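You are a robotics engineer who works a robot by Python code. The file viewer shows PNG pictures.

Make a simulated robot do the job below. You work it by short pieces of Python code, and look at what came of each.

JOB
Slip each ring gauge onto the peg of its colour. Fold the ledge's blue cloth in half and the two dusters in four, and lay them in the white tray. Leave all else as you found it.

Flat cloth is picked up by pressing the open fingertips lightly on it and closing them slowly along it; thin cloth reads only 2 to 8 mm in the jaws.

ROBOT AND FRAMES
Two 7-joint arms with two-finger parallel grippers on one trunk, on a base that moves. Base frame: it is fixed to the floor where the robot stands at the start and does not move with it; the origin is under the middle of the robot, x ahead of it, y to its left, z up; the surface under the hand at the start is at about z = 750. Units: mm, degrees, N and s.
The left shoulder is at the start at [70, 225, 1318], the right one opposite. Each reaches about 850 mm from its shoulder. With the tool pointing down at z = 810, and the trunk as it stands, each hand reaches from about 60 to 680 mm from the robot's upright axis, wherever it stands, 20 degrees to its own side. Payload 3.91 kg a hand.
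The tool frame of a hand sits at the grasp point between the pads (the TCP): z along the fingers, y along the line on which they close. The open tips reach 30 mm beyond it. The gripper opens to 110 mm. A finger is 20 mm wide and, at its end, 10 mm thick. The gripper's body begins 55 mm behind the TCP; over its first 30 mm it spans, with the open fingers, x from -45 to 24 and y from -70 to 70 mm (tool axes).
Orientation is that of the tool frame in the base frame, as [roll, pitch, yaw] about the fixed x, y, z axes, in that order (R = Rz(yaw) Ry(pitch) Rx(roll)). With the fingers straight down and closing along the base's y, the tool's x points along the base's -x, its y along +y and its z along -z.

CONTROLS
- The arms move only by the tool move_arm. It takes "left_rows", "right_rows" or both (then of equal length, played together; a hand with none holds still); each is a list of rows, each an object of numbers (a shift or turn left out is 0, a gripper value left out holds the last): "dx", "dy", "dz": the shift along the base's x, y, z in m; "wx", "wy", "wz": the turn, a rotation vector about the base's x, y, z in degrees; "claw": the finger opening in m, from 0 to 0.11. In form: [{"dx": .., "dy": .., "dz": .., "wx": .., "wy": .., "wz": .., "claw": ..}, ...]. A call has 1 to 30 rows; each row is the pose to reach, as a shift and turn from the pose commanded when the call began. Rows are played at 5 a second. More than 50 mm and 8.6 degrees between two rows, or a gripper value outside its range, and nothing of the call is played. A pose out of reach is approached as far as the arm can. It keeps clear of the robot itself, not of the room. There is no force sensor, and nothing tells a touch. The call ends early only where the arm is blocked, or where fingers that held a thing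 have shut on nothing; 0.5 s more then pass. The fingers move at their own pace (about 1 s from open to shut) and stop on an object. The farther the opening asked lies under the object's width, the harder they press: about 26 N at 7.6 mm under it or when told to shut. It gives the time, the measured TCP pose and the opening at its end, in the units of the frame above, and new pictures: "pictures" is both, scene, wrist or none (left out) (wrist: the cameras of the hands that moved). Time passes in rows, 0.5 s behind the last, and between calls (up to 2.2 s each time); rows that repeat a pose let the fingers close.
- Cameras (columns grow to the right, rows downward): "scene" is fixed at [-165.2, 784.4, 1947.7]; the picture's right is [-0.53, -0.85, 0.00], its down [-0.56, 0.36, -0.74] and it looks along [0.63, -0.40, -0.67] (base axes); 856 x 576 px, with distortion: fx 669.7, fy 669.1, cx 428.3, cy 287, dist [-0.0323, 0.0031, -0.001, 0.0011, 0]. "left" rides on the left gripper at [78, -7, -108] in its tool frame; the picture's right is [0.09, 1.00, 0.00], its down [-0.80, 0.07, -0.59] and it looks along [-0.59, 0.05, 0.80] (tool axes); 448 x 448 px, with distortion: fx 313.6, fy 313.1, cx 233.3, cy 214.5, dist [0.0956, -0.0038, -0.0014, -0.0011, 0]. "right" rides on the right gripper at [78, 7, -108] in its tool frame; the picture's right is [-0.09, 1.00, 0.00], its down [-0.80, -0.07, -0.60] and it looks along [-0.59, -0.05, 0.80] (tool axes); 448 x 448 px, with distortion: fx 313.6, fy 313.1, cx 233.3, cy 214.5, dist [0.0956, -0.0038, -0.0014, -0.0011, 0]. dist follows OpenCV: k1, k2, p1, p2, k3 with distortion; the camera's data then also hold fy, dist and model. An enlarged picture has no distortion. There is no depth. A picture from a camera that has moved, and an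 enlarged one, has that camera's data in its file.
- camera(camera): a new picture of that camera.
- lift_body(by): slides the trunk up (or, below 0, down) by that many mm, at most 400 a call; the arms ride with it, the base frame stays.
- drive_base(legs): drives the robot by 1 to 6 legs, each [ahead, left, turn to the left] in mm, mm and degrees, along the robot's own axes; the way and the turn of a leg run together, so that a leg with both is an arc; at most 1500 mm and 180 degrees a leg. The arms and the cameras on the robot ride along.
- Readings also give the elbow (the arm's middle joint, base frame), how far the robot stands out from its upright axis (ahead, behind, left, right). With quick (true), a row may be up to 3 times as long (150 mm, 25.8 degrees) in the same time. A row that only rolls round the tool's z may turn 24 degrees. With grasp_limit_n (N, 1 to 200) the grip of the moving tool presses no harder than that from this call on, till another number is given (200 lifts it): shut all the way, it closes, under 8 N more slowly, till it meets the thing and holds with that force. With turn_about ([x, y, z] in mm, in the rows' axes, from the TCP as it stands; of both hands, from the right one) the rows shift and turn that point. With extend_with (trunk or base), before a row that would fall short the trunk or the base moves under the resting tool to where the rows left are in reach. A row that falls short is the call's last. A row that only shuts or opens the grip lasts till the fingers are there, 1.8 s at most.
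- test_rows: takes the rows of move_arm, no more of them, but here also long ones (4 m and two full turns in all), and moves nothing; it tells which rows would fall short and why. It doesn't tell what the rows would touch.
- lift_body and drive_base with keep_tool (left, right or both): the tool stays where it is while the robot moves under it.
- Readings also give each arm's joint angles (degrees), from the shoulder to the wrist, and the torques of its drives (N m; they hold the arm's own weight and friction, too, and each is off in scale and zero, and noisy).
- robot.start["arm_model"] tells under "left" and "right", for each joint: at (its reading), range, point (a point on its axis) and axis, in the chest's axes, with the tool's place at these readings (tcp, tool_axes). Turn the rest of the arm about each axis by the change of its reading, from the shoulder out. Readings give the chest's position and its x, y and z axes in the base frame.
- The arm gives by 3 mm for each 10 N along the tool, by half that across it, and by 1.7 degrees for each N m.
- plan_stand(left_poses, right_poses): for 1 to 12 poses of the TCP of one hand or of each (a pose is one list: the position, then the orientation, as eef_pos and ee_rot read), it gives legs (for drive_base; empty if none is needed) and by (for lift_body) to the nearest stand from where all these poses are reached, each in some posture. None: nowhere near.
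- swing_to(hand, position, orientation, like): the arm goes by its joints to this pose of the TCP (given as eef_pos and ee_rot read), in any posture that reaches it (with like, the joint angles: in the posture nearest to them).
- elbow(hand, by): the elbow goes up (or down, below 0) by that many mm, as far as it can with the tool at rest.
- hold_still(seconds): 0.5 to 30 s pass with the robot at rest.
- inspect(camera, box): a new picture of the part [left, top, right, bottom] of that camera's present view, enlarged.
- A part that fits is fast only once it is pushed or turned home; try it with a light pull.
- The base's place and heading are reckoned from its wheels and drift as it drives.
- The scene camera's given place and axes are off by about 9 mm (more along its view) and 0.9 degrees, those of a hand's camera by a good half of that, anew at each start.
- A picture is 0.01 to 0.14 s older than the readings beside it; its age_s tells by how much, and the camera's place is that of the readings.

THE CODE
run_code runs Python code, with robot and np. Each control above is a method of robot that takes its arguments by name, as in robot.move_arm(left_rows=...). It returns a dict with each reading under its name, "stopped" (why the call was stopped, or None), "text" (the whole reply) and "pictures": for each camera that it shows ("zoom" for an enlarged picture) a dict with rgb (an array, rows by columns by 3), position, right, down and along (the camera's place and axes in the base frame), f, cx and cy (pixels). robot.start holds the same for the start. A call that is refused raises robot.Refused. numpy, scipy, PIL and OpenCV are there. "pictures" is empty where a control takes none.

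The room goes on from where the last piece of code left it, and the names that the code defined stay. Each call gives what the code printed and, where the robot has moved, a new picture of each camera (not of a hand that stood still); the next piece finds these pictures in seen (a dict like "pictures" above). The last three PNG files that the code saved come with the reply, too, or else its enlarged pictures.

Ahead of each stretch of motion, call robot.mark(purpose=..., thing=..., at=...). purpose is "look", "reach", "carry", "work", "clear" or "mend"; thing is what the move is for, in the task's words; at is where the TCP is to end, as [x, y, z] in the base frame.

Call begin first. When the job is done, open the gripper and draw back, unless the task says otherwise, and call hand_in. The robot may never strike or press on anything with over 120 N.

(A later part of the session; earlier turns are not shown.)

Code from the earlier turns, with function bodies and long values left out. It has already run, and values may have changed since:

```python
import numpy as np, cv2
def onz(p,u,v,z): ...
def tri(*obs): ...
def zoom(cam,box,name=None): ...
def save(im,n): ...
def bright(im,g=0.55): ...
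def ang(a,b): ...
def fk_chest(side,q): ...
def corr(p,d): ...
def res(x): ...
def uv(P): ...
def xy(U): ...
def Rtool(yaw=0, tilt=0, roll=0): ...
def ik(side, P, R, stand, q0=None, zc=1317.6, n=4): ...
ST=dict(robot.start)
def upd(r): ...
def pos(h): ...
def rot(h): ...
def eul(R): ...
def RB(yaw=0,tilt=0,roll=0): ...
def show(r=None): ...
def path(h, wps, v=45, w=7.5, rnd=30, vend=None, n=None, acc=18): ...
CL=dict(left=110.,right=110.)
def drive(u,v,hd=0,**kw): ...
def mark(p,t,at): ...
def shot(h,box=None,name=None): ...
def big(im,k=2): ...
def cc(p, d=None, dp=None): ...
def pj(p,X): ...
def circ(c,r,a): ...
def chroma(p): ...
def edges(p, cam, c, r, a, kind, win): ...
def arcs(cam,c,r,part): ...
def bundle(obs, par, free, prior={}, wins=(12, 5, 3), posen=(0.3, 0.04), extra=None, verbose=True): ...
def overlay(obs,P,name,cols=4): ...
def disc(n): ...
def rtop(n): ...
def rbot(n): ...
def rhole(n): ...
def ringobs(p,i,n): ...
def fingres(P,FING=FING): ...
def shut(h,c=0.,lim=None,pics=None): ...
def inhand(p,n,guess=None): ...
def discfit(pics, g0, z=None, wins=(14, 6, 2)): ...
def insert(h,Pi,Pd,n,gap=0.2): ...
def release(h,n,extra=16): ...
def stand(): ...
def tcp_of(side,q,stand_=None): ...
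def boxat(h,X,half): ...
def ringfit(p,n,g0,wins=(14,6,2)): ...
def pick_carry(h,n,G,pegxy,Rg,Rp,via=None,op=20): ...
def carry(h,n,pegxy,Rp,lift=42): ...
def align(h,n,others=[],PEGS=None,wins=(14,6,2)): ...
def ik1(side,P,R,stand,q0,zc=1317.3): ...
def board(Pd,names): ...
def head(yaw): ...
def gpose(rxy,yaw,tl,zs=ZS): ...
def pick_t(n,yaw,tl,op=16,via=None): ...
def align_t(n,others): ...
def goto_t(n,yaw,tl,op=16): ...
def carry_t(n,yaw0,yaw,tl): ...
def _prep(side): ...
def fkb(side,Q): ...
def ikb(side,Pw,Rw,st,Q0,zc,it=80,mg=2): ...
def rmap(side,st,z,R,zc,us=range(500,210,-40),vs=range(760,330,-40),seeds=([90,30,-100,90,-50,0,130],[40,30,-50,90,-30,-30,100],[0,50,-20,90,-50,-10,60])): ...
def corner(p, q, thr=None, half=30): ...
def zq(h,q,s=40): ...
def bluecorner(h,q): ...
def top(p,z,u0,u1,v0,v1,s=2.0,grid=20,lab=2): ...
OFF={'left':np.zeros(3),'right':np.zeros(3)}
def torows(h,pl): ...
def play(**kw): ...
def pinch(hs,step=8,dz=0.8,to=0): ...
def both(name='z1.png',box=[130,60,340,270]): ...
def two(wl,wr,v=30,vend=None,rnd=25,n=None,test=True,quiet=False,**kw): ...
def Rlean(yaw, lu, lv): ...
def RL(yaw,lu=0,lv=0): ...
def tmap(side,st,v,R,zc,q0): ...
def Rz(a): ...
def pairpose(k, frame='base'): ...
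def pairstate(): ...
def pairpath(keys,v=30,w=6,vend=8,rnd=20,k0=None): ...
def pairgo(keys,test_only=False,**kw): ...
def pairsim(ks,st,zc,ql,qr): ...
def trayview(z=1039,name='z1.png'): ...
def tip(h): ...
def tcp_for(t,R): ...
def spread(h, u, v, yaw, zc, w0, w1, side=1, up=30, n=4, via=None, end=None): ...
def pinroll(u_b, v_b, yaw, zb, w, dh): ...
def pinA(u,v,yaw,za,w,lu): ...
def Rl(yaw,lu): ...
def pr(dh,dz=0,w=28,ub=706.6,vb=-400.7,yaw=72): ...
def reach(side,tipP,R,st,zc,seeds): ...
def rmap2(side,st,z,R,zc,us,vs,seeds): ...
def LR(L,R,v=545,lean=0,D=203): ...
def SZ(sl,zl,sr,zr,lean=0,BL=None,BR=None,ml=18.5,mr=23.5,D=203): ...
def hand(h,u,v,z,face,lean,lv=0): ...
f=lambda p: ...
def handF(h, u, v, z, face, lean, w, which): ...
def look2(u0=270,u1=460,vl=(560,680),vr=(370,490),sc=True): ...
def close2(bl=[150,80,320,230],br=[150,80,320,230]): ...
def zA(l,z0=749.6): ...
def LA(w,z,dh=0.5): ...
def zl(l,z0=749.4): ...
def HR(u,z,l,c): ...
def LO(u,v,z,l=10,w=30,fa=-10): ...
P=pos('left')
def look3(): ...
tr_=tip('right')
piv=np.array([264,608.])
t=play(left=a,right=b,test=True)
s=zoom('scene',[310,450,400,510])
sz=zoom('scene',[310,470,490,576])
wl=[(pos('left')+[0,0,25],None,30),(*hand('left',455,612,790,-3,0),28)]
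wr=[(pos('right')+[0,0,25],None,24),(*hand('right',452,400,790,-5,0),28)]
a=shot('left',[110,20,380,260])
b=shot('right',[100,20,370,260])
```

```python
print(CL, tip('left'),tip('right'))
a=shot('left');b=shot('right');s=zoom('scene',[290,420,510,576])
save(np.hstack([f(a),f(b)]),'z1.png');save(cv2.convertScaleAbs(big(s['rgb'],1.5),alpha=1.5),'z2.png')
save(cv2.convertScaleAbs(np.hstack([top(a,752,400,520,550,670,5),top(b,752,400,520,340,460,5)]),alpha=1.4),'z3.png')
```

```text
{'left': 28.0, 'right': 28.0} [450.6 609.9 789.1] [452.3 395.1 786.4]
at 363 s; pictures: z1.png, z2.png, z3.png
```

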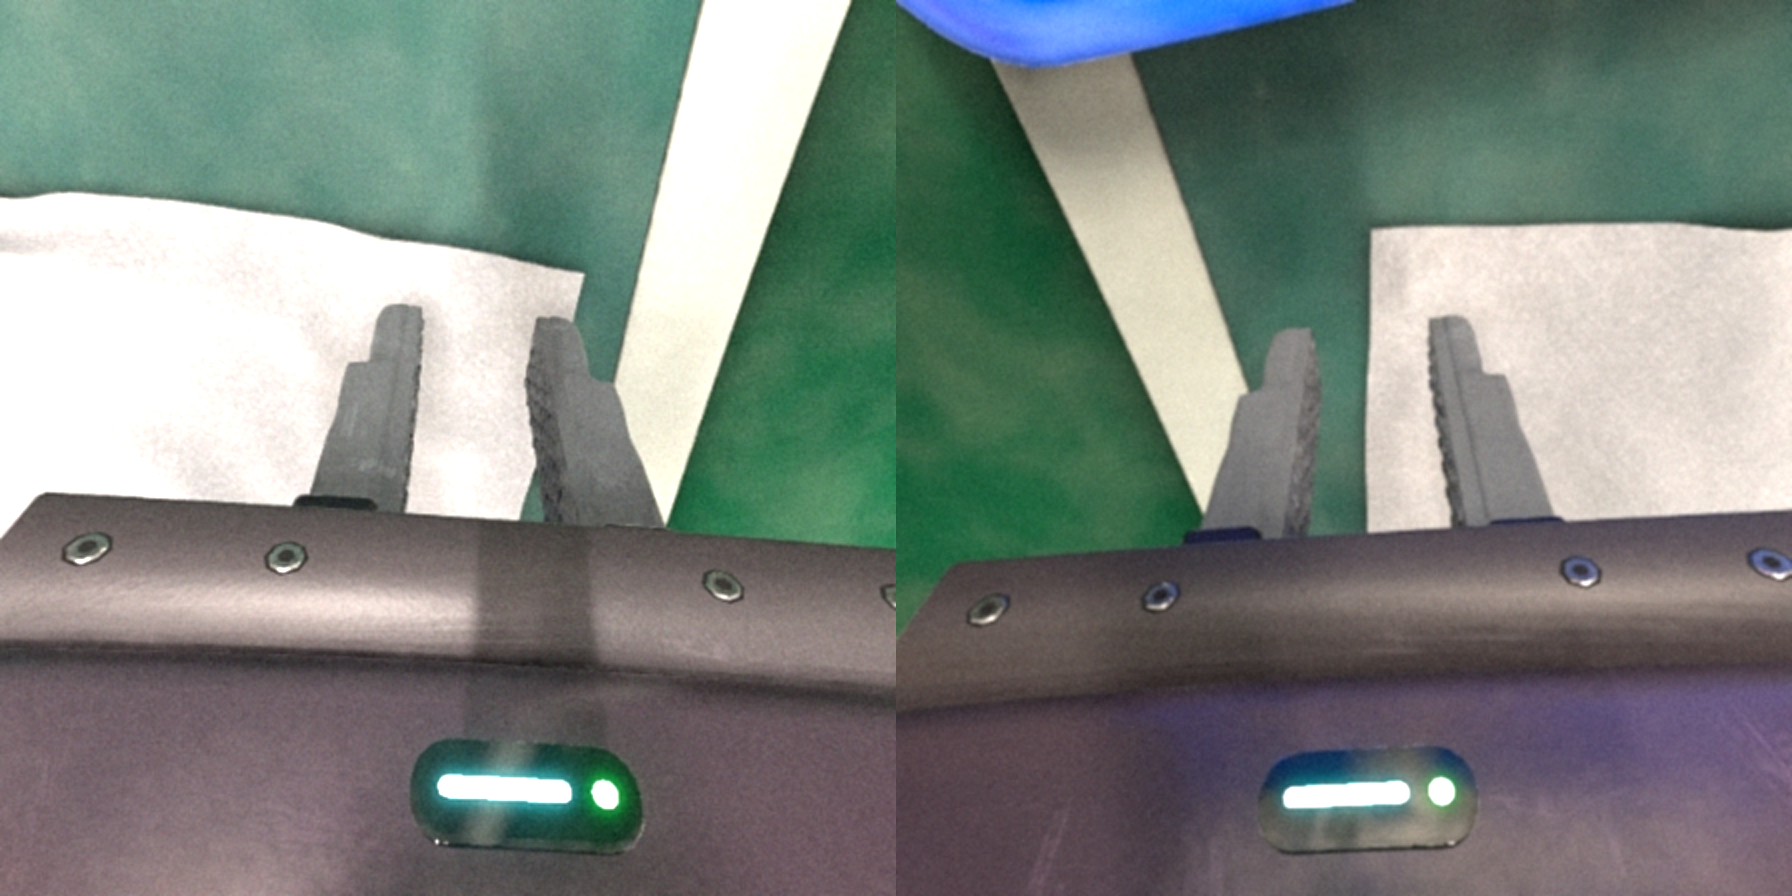

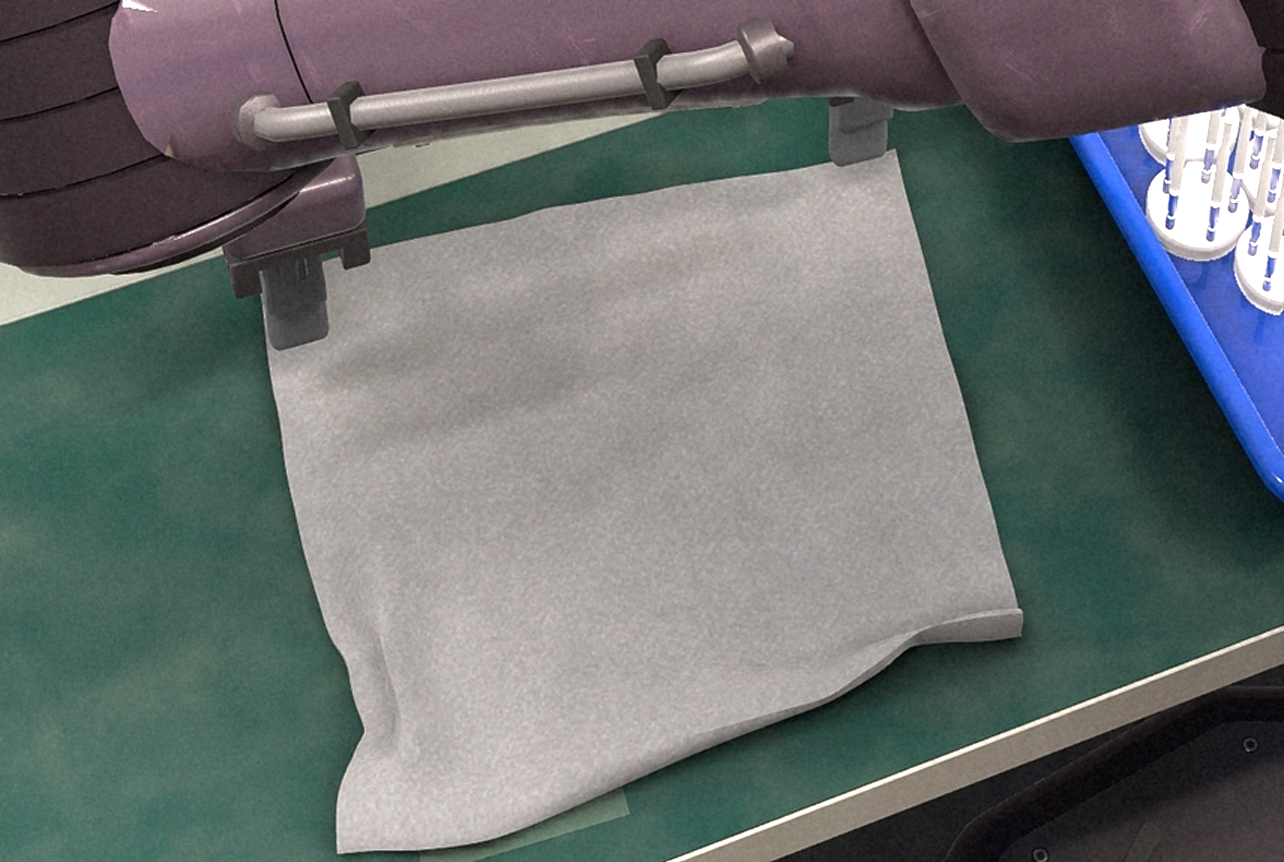

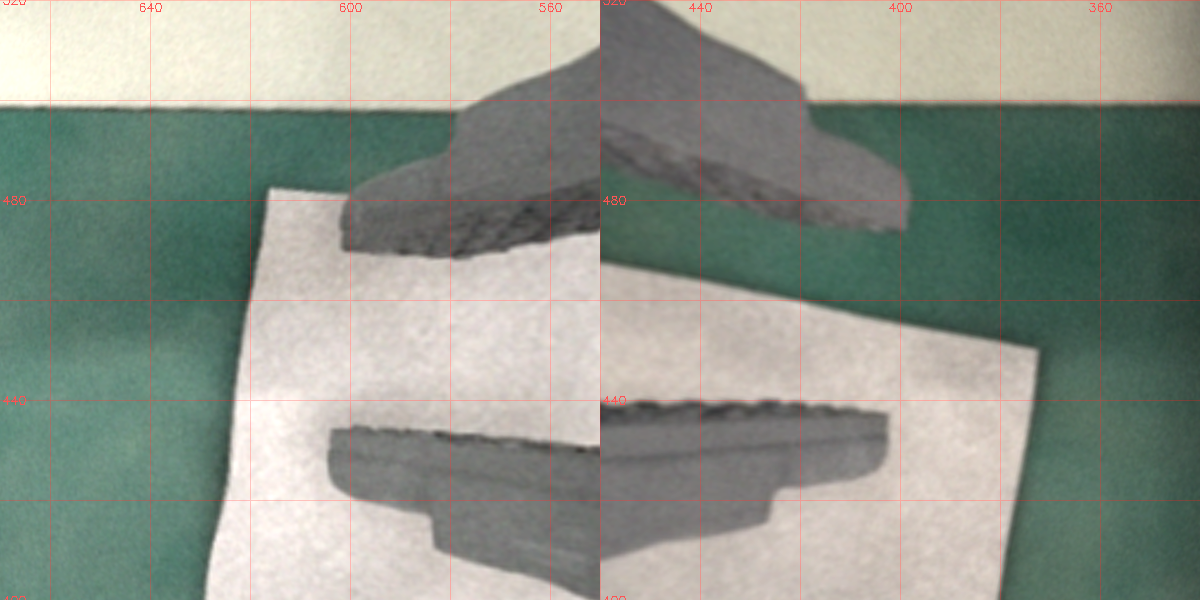

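```python
s1=zoom('scene',[410,505,480,560]);save(cv2.convertScaleAbs(big(s1['rgb'],1.3),alpha=1.6),'z1.png')
s2=zoom('scene',[335,520,415,576]);save(cv2.convertScaleAbs(big(s2['rgb'],1.3),alpha=1.6),'z2.png')
s=zoom('scene',[310,425,490,576])
save(cv2.convertScaleAbs(top(s,752,210,510,340,690,3),alpha=1.5),'z3.png')
```

```text
at 363 s; pictures: z1.png, z2.png, z3.png
```

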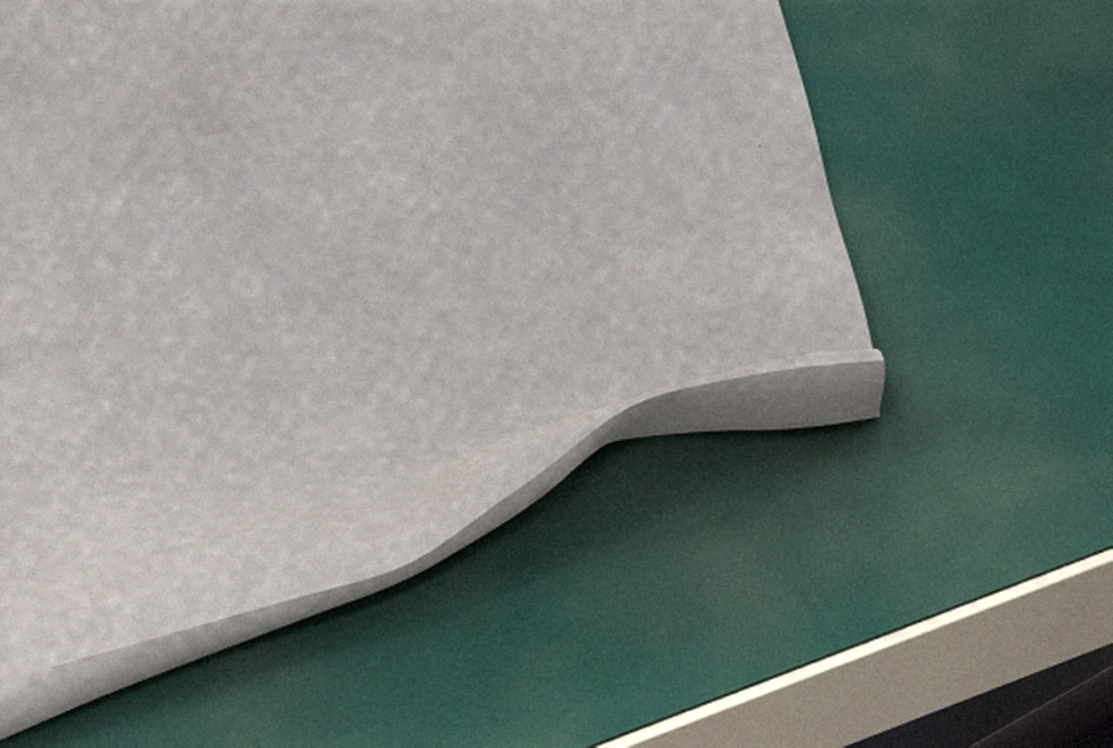

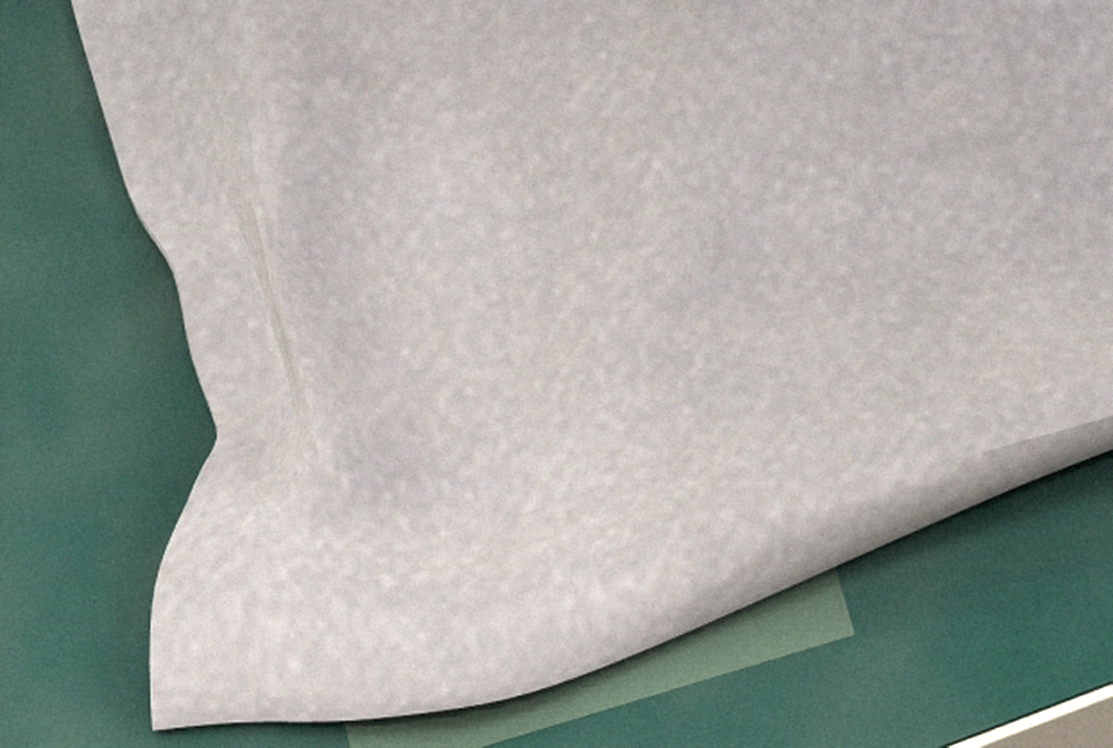

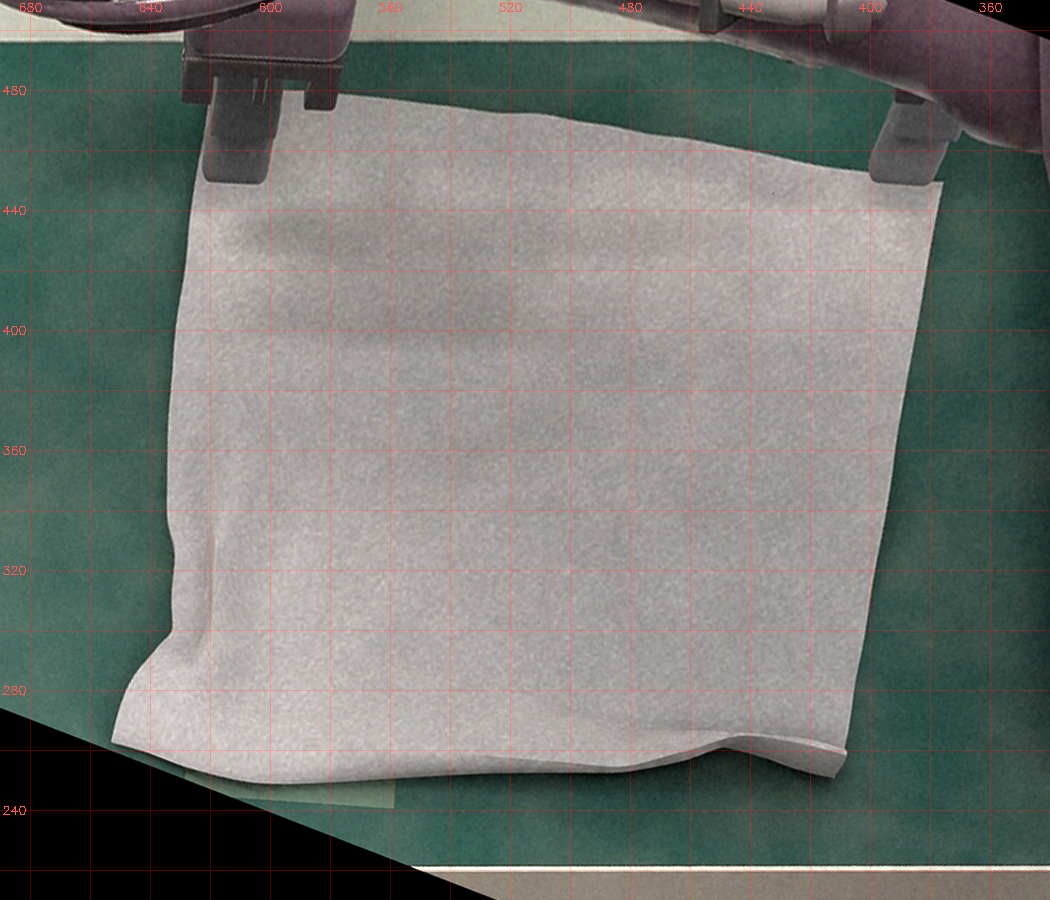

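```python
PL,RLf=hand('left',464.5,604,748.5,-4,0);PR,RRt=hand('right',436,391,748.5,-10,0)
mark('reach','grey duster (far corners)',PL)
r=two([(PL+[0,0,14],RLf,27),(PL,None,None)],[(PR+[0,0,14],RRt,27),(PR,None,None)],v=14,vend=3,rnd=8)
print(tip('left'),tip('right'))
for h,P in(('left',PL),('right',PR)): OFF[h]=np.array([0,0,P[2]-pos(h)[2]])
print(OFF)
a,b=close2()
```

```text
4 rows: every row is in reach
left uvz [464.9 603.3 781.3] rpy [-179.9   -0.1   76.4] w 27.0 q [  57.   13. -109.   51.  -50.  -10.   -1.] el [ 247.  639. 1231.]
right uvz [438.7 390.4 781.7] rpy [ 180.     0.2 -109.8] w 40.0 q [  54.   13. -117.   78.  -48.  -27.  110.] el [ 575.  199. 1220.]
t 364.9 base uv [161.2 233.1] 37.6 chest z 1400.2 stopped None
[464.8 603.4 751.3] [438.7 390.5 751.7]
{'left': array([ 0. ,  0. , -2.8]), 'right': array([ 0. ,  0. , -3.2])}
at 365 s; pictures: scene, right, left, z1.png
```

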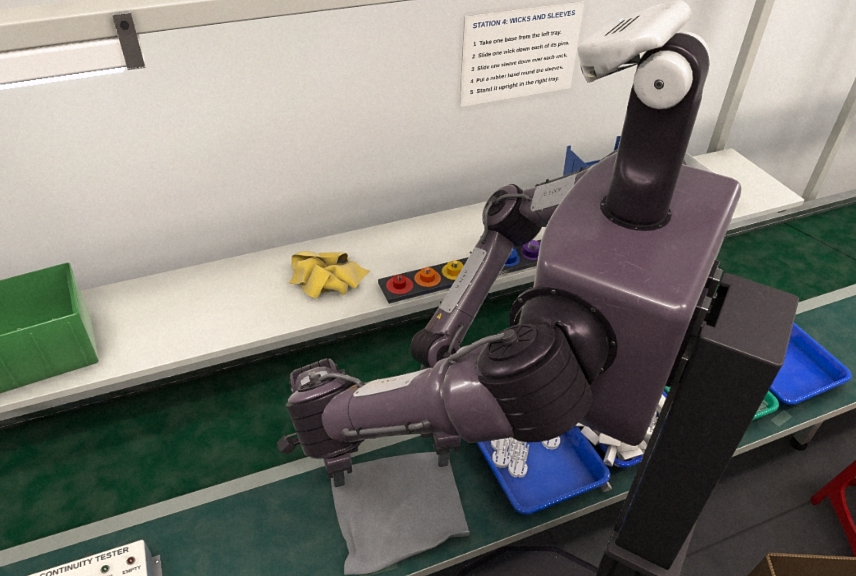

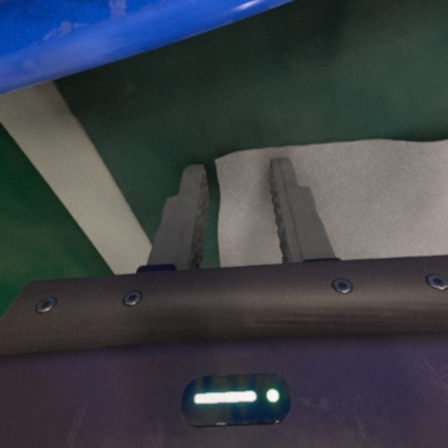

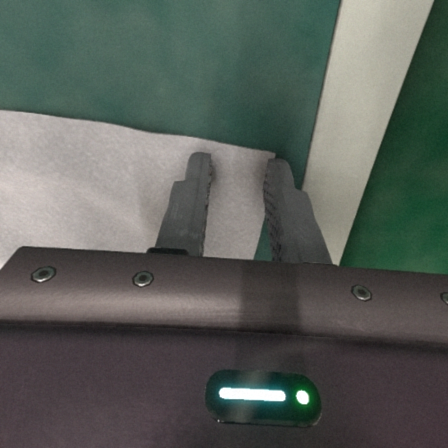

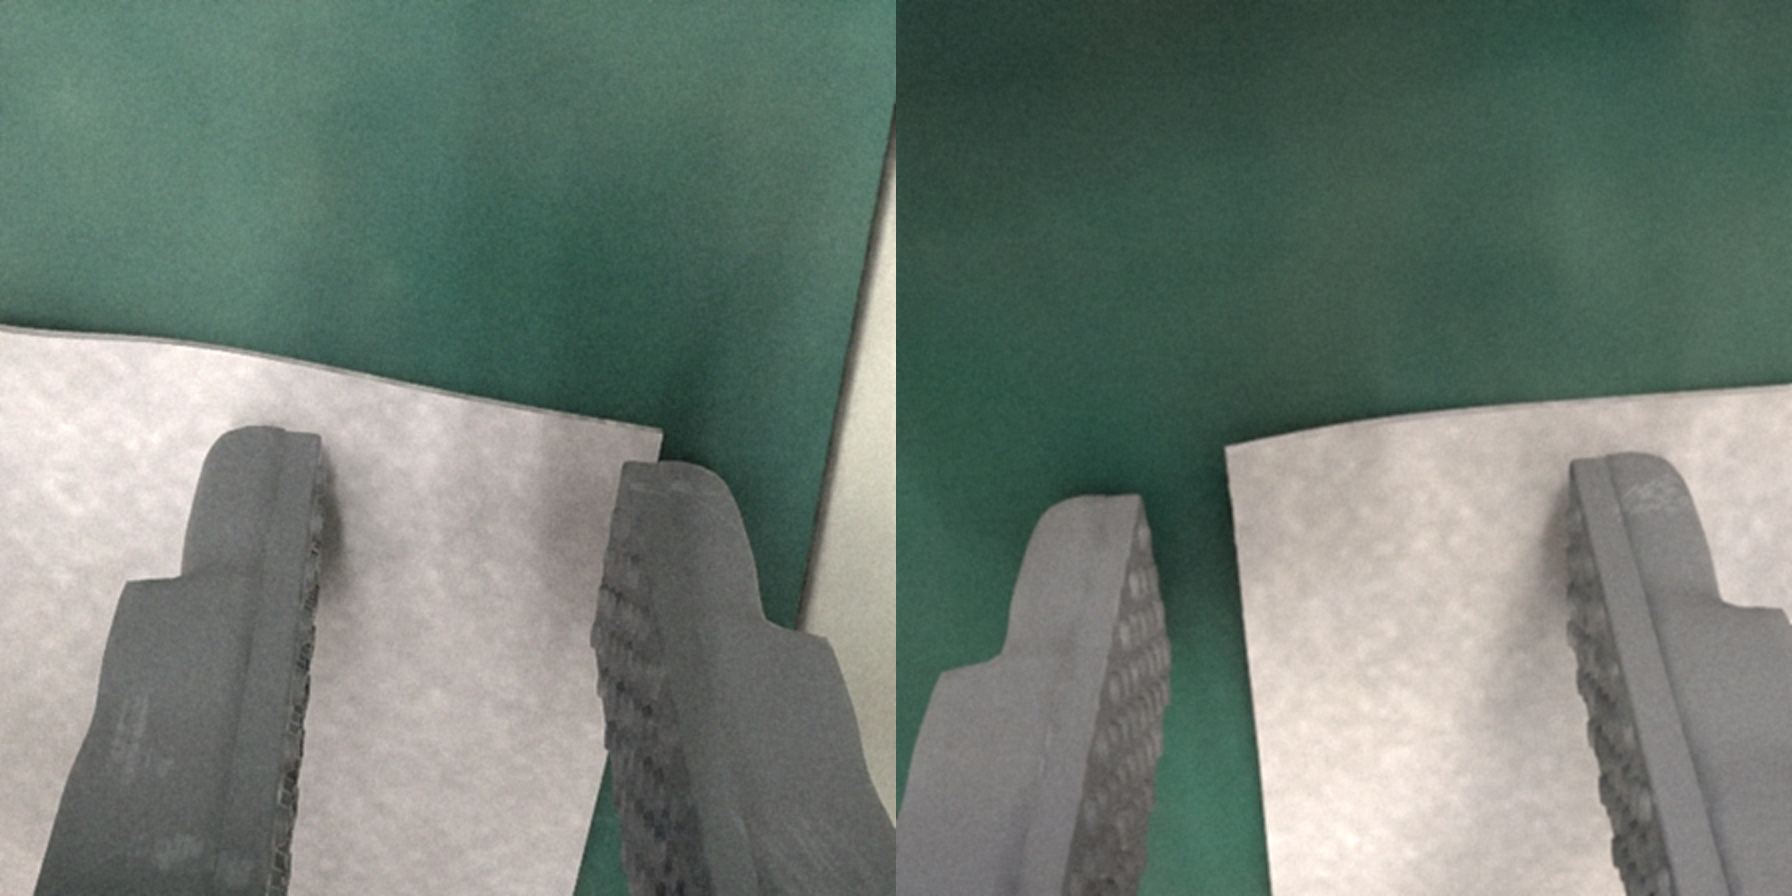

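```python
r=robot.camera(camera='right');print(r['text'][:1500]);
a,b=close2()
```

```text
taken
at 365 s; pictures: z1.png
```

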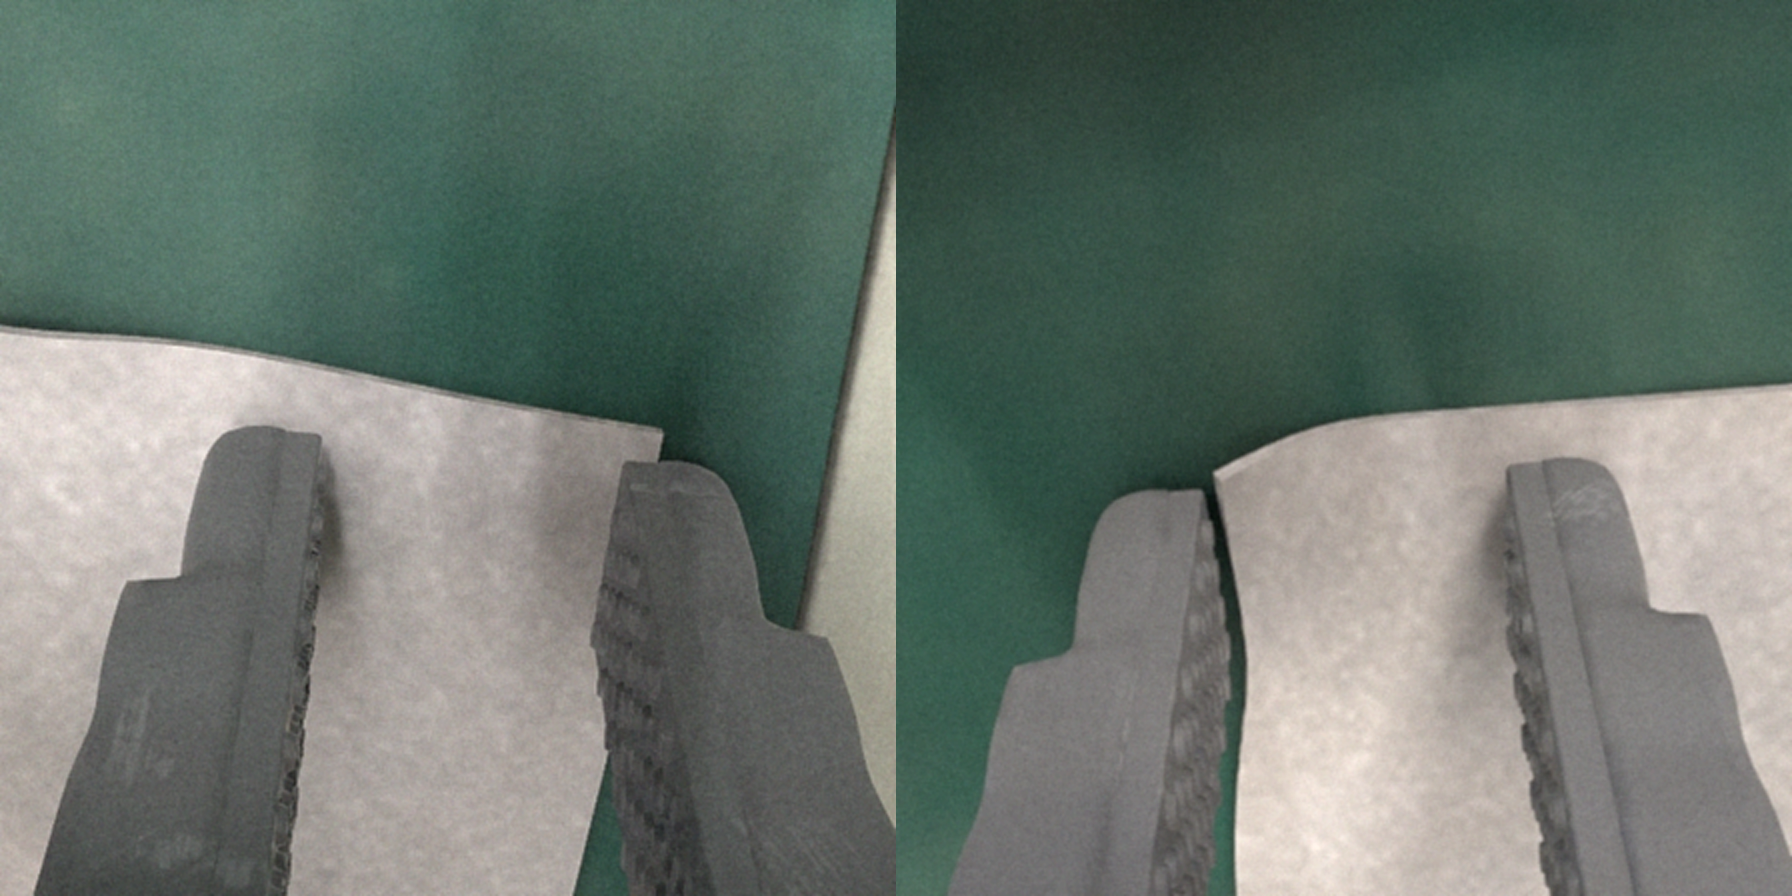

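```python
mark('work','grey duster (pinch far corners)',pos('left'))
r=pinch(['left','right'],step=7)
a,b=close2()
```

```text
left width 1.8 z 781.4 t 372.5
right width 8.2 z 781.8 t 372.5
at 373 s; pictures: scene, right, left, z1.png
```

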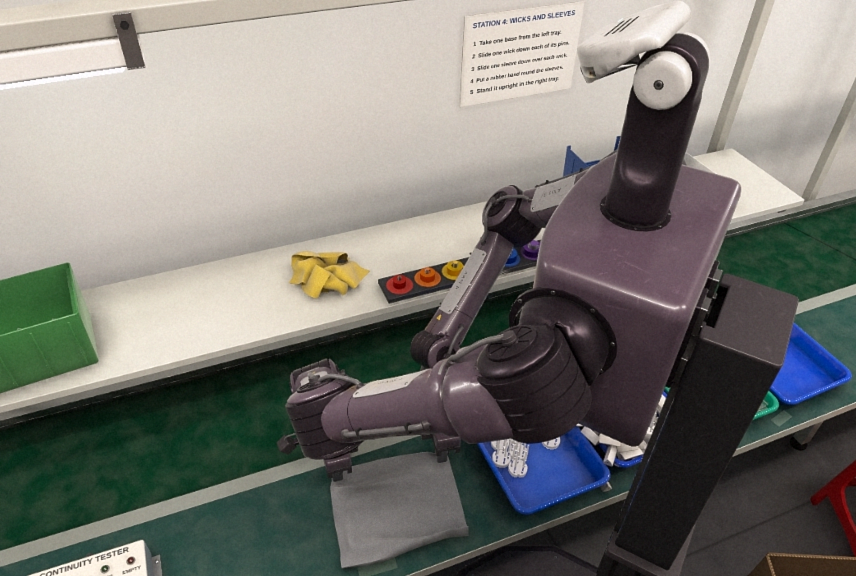

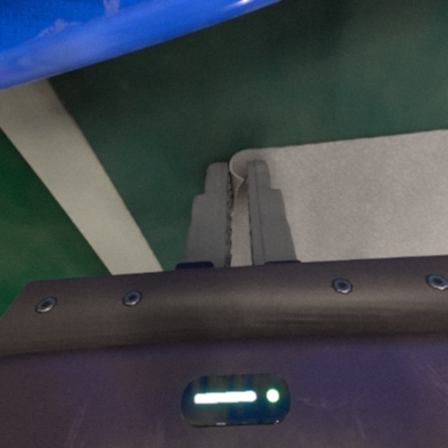

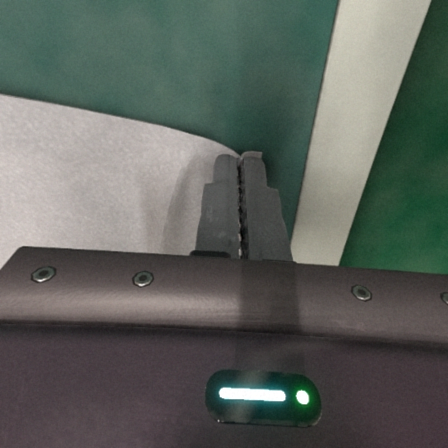

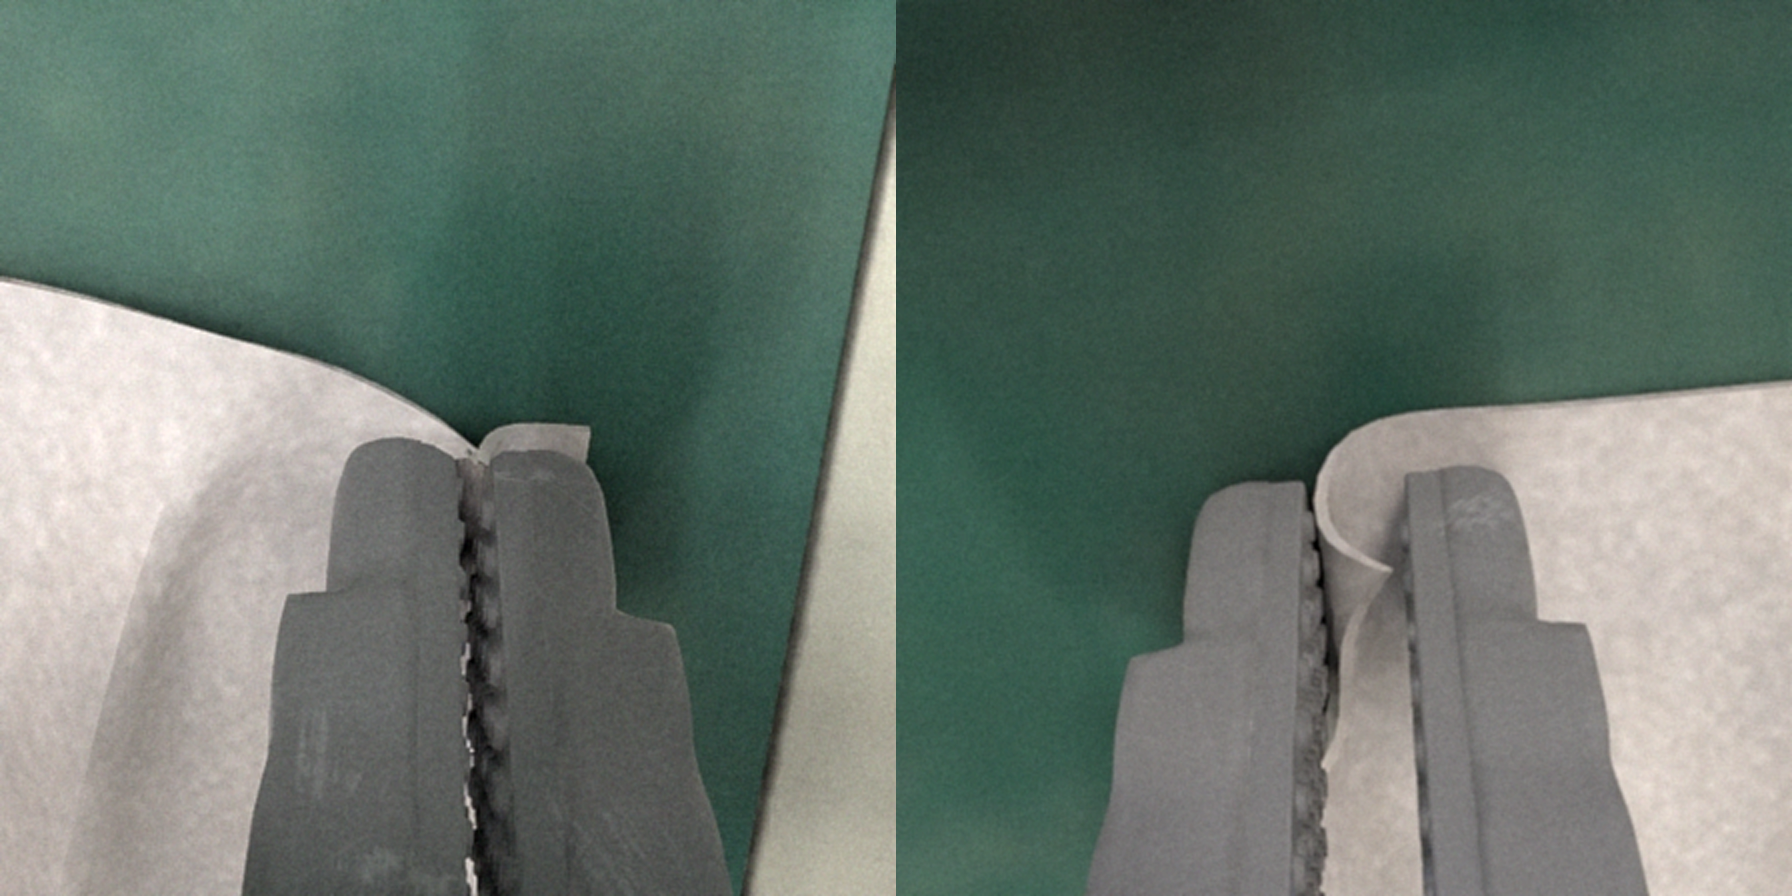

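```python
r=upd(robot.move_arm(right_rows=[dict(dz=0.0012,claw=0.0),dict(dz=0.0018,claw=0.0)]))
print(r['text'][:1500]);print(ST['right_gripper_width'],tip('right'))
a,b=close2()
```

```text
t: 373.0
left_eef_pos: [561.1, 515.5, 781.4]
left_ee_rot: [179.8, -0.1, 76.2]
left_gripper_width: 1.8
left_joint angles: [56.6, 12.8, -108.9, 51.6, -49.5, -10.7, -1.2]
left_joint torques: [12.39, 0.1, 3.54, 0.52, 0.09, -0.25, 0.02]
left_elbow: [351.0, 588.0, 1231.0]
right_eef_pos: [494.6, 312.2, 781.9]
right_ee_rot: [179.6, 0.1, -109.8]
right_gripper_width: 8.0
right_joint angles: [53.9, 13.1, -116.8, 77.6, -47.6, -26.9, 110.2]
right_joint torques: [11.78, -2.07, 3.57, 1.92, -0.59, -0.91, 0.26]
right_elbow: [599.0, 98.0, 1219.0]
right joints allow a turn about the tool's z of: [220.0, -300.0]
trunk travel left (down, up): [-895.0, 45.0]
robot x, y, heading: [198.5, 202.3, 27.8]
stands out: [540.0, 260.0, 350.0, 350.0]
chest position: [204.9, 202.2, 1400.0]
chest axes: [[0.8841, 0.4673, -0.003], [-0.4673, 0.8841, -0.0003], [0.0025, 0.0017, 1.0]]
8.0 [434.  391.9 751.9]
at 373 s; pictures: scene, z1.png
```

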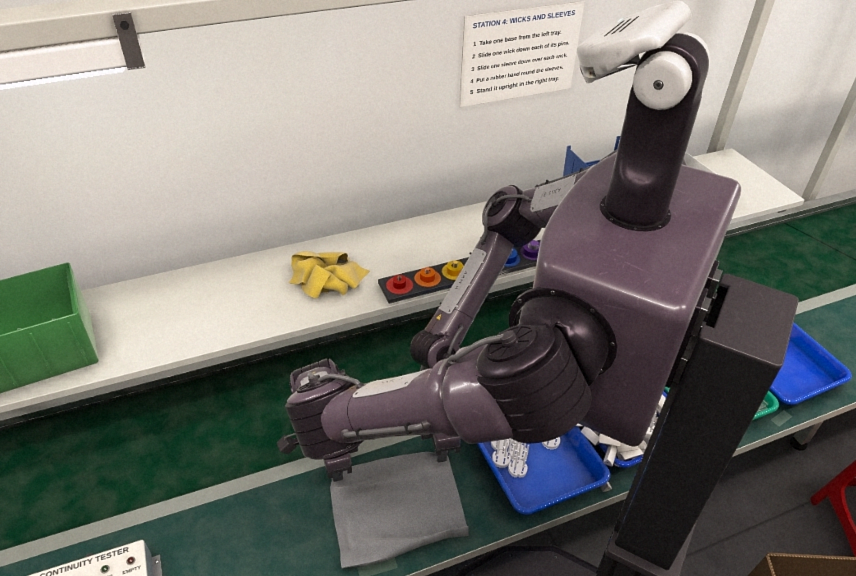

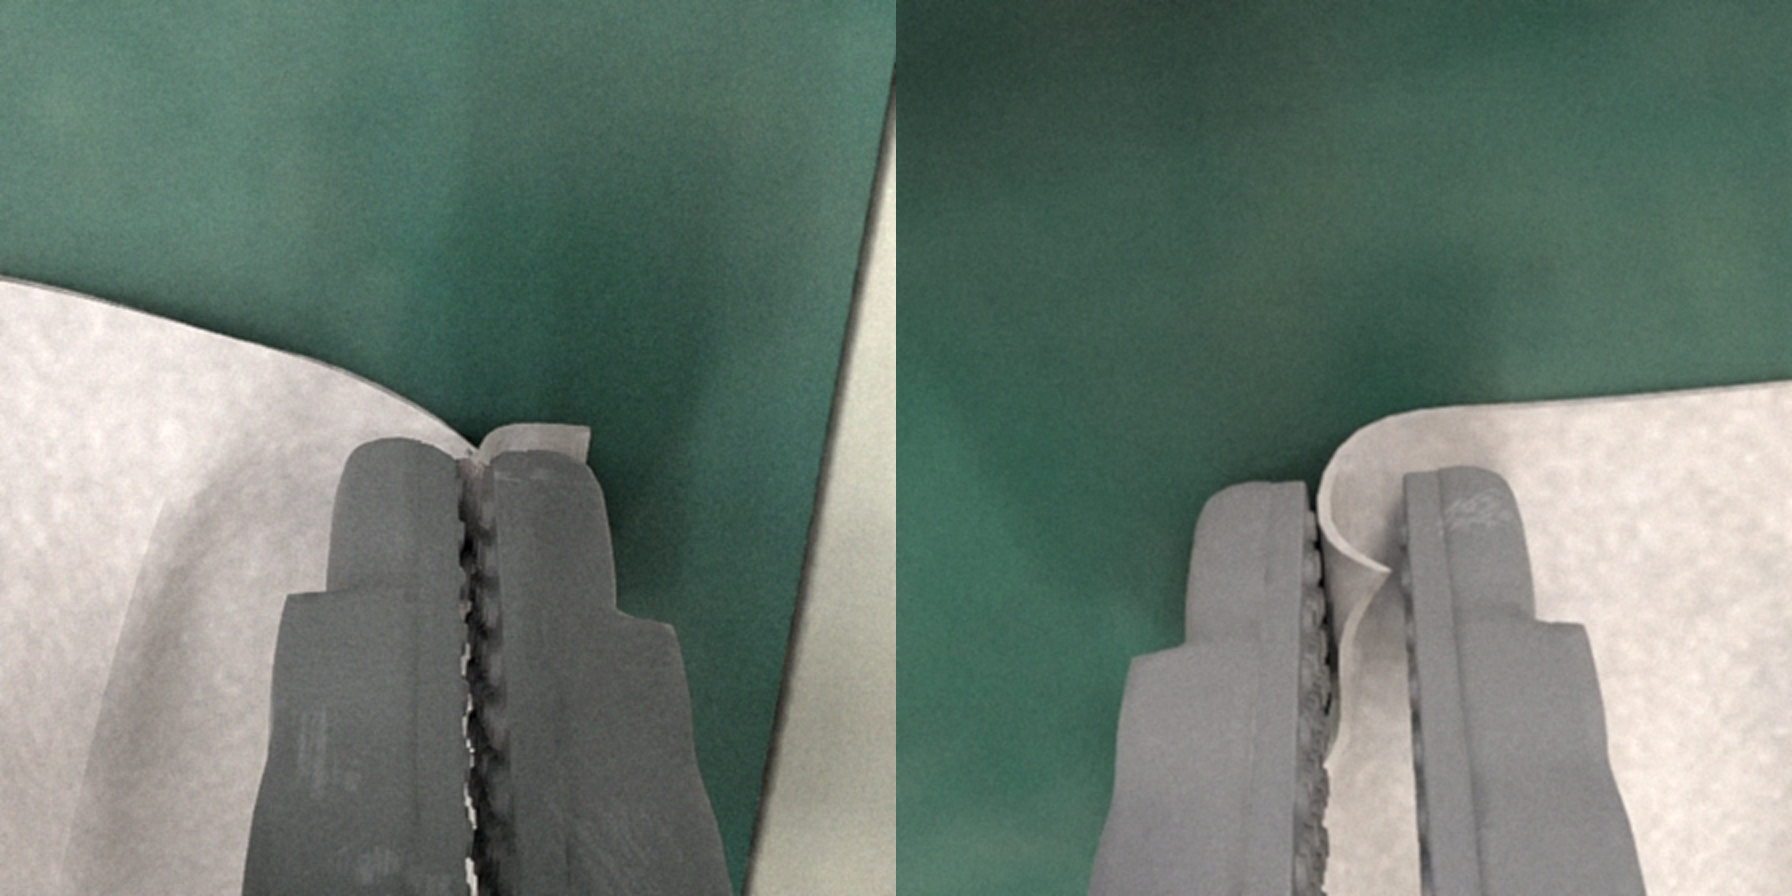

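```python
r=upd(robot.move_arm(right_rows=[dict(dz=0.0006,claw=0.0),dict(dz=0.0012,claw=0.0),dict(dz=0.0013,claw=0.0)]))
print(r['text'][:300],r['stopped']);print(ST['right_gripper_width'],tip('right'))
a,b=close2(br=[180,130,290,240])
```

```text
t: 373.7
left_eef_pos: [561.1, 515.5, 781.4]
left_ee_rot: [179.9, -0.1, 76.2]
left_gripper_width: 1.8
left_joint angles: [56.6, 12.9, -108.9, 51.7, -49.5, -10.8, -1.1]
left_joint torques: [12.0, 0.18, 3.58, 0.51, 0.28, -0.24, 0.02]
left_elbow: [351.0, 588.0, 1232.0]
right_eef_pos: [495.1, 311.6, 782 None
7.2 [434.8 391.4 752.3]
at 374 s; pictures: scene, z1.png
```

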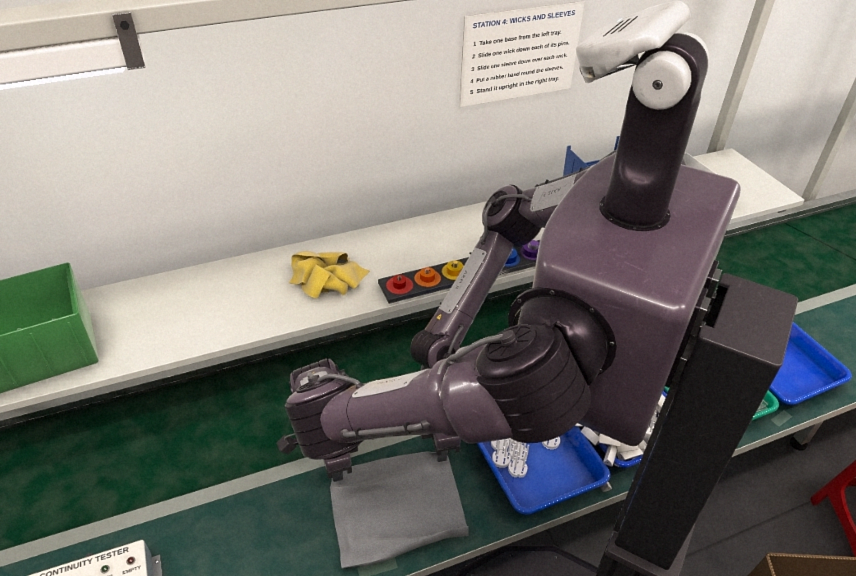

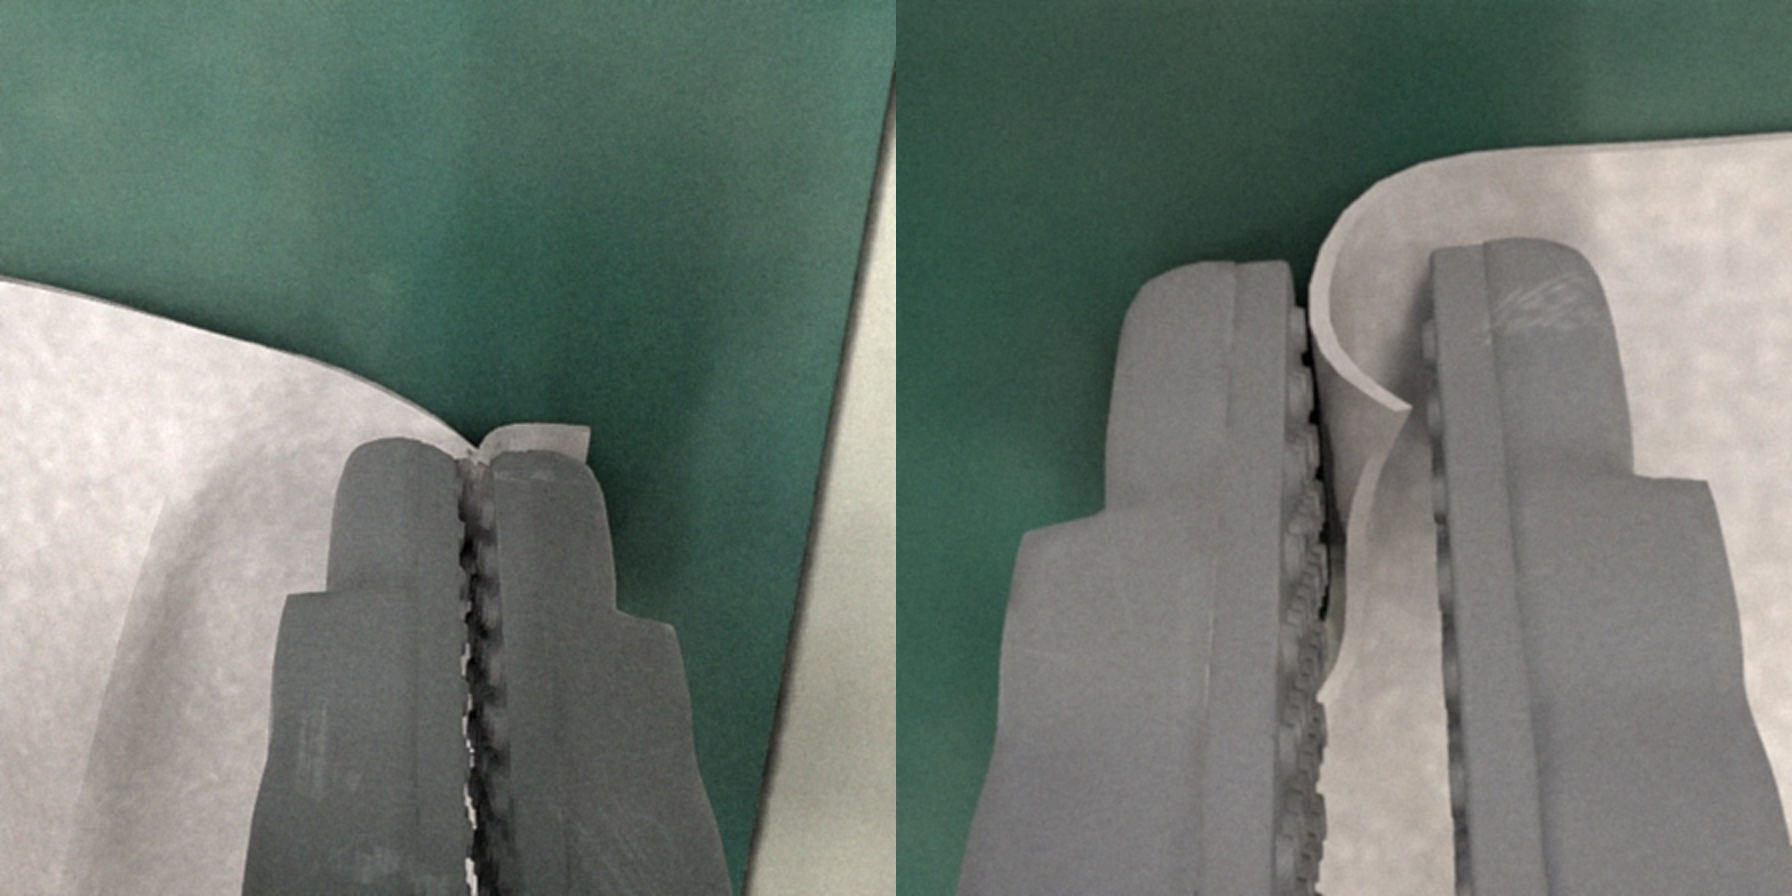

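```python
OFF['left']=np.array([0,0,-2.0]);OFF['right']=np.zeros(3)
mark('work','grey duster (first fold)',pos('left')+[0,0,20])
tl,tr=tip('left'),tip('right')
k=pairstate();print(k)
rows_l=[dict(dz=0.001),dict(dz=0.002),dict(dz=0.004),dict(dx=-0.0005,dz=0.007),dict(dx=-0.001,dz=0.011),dict(dx=-0.002,dz=0.016)]
rows_r=[dict(dz=0.0007,claw=0.0),dict(dz=0.0014),dict(dz=0.0028),dict(dx=-0.0005,dz=0.005),dict(dx=-0.001,dz=0.009),dict(dx=-0.002,dz=0.013)]
r=upd(robot.move_arm(left_rows=rows_l,right_rows=rows_r));OFF['left']=np.zeros(3)
print(r['stopped']);show();print(tip('left'),tip('right'))
a,b=close2()
s=zoom('scene',[310,425,490,576]);save(cv2.convertScaleAbs(top(s,752,210,510,340,690,3),alpha=1.5),'z3.png')
```

```text
[450.  497.5 751.9  -8.2 214.3  -0.1   0.1   0.2  -0.9]
None
left uvz [463.  603.4 795.6] rpy [179.9  -0.1  76.1] w 1.8 q [  59.   15. -110.   57.  -50.  -11.    2.] el [ 243.  652. 1242.]
right uvz [434.3 390.2 795.4] rpy [ 179.9    0.2 -109.8] w 2.0 q [  55.   14. -116.   81.  -50.  -28.  112.] el [ 580.  195. 1224.]
t 375.5 base uv [161.2 233.1] 37.6 chest z 1399.7 stopped None
[463.1 603.5 765.6] [434.3 390.3 765.4]
at 376 s; pictures: scene, right, left, z1.png, z3.png
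```

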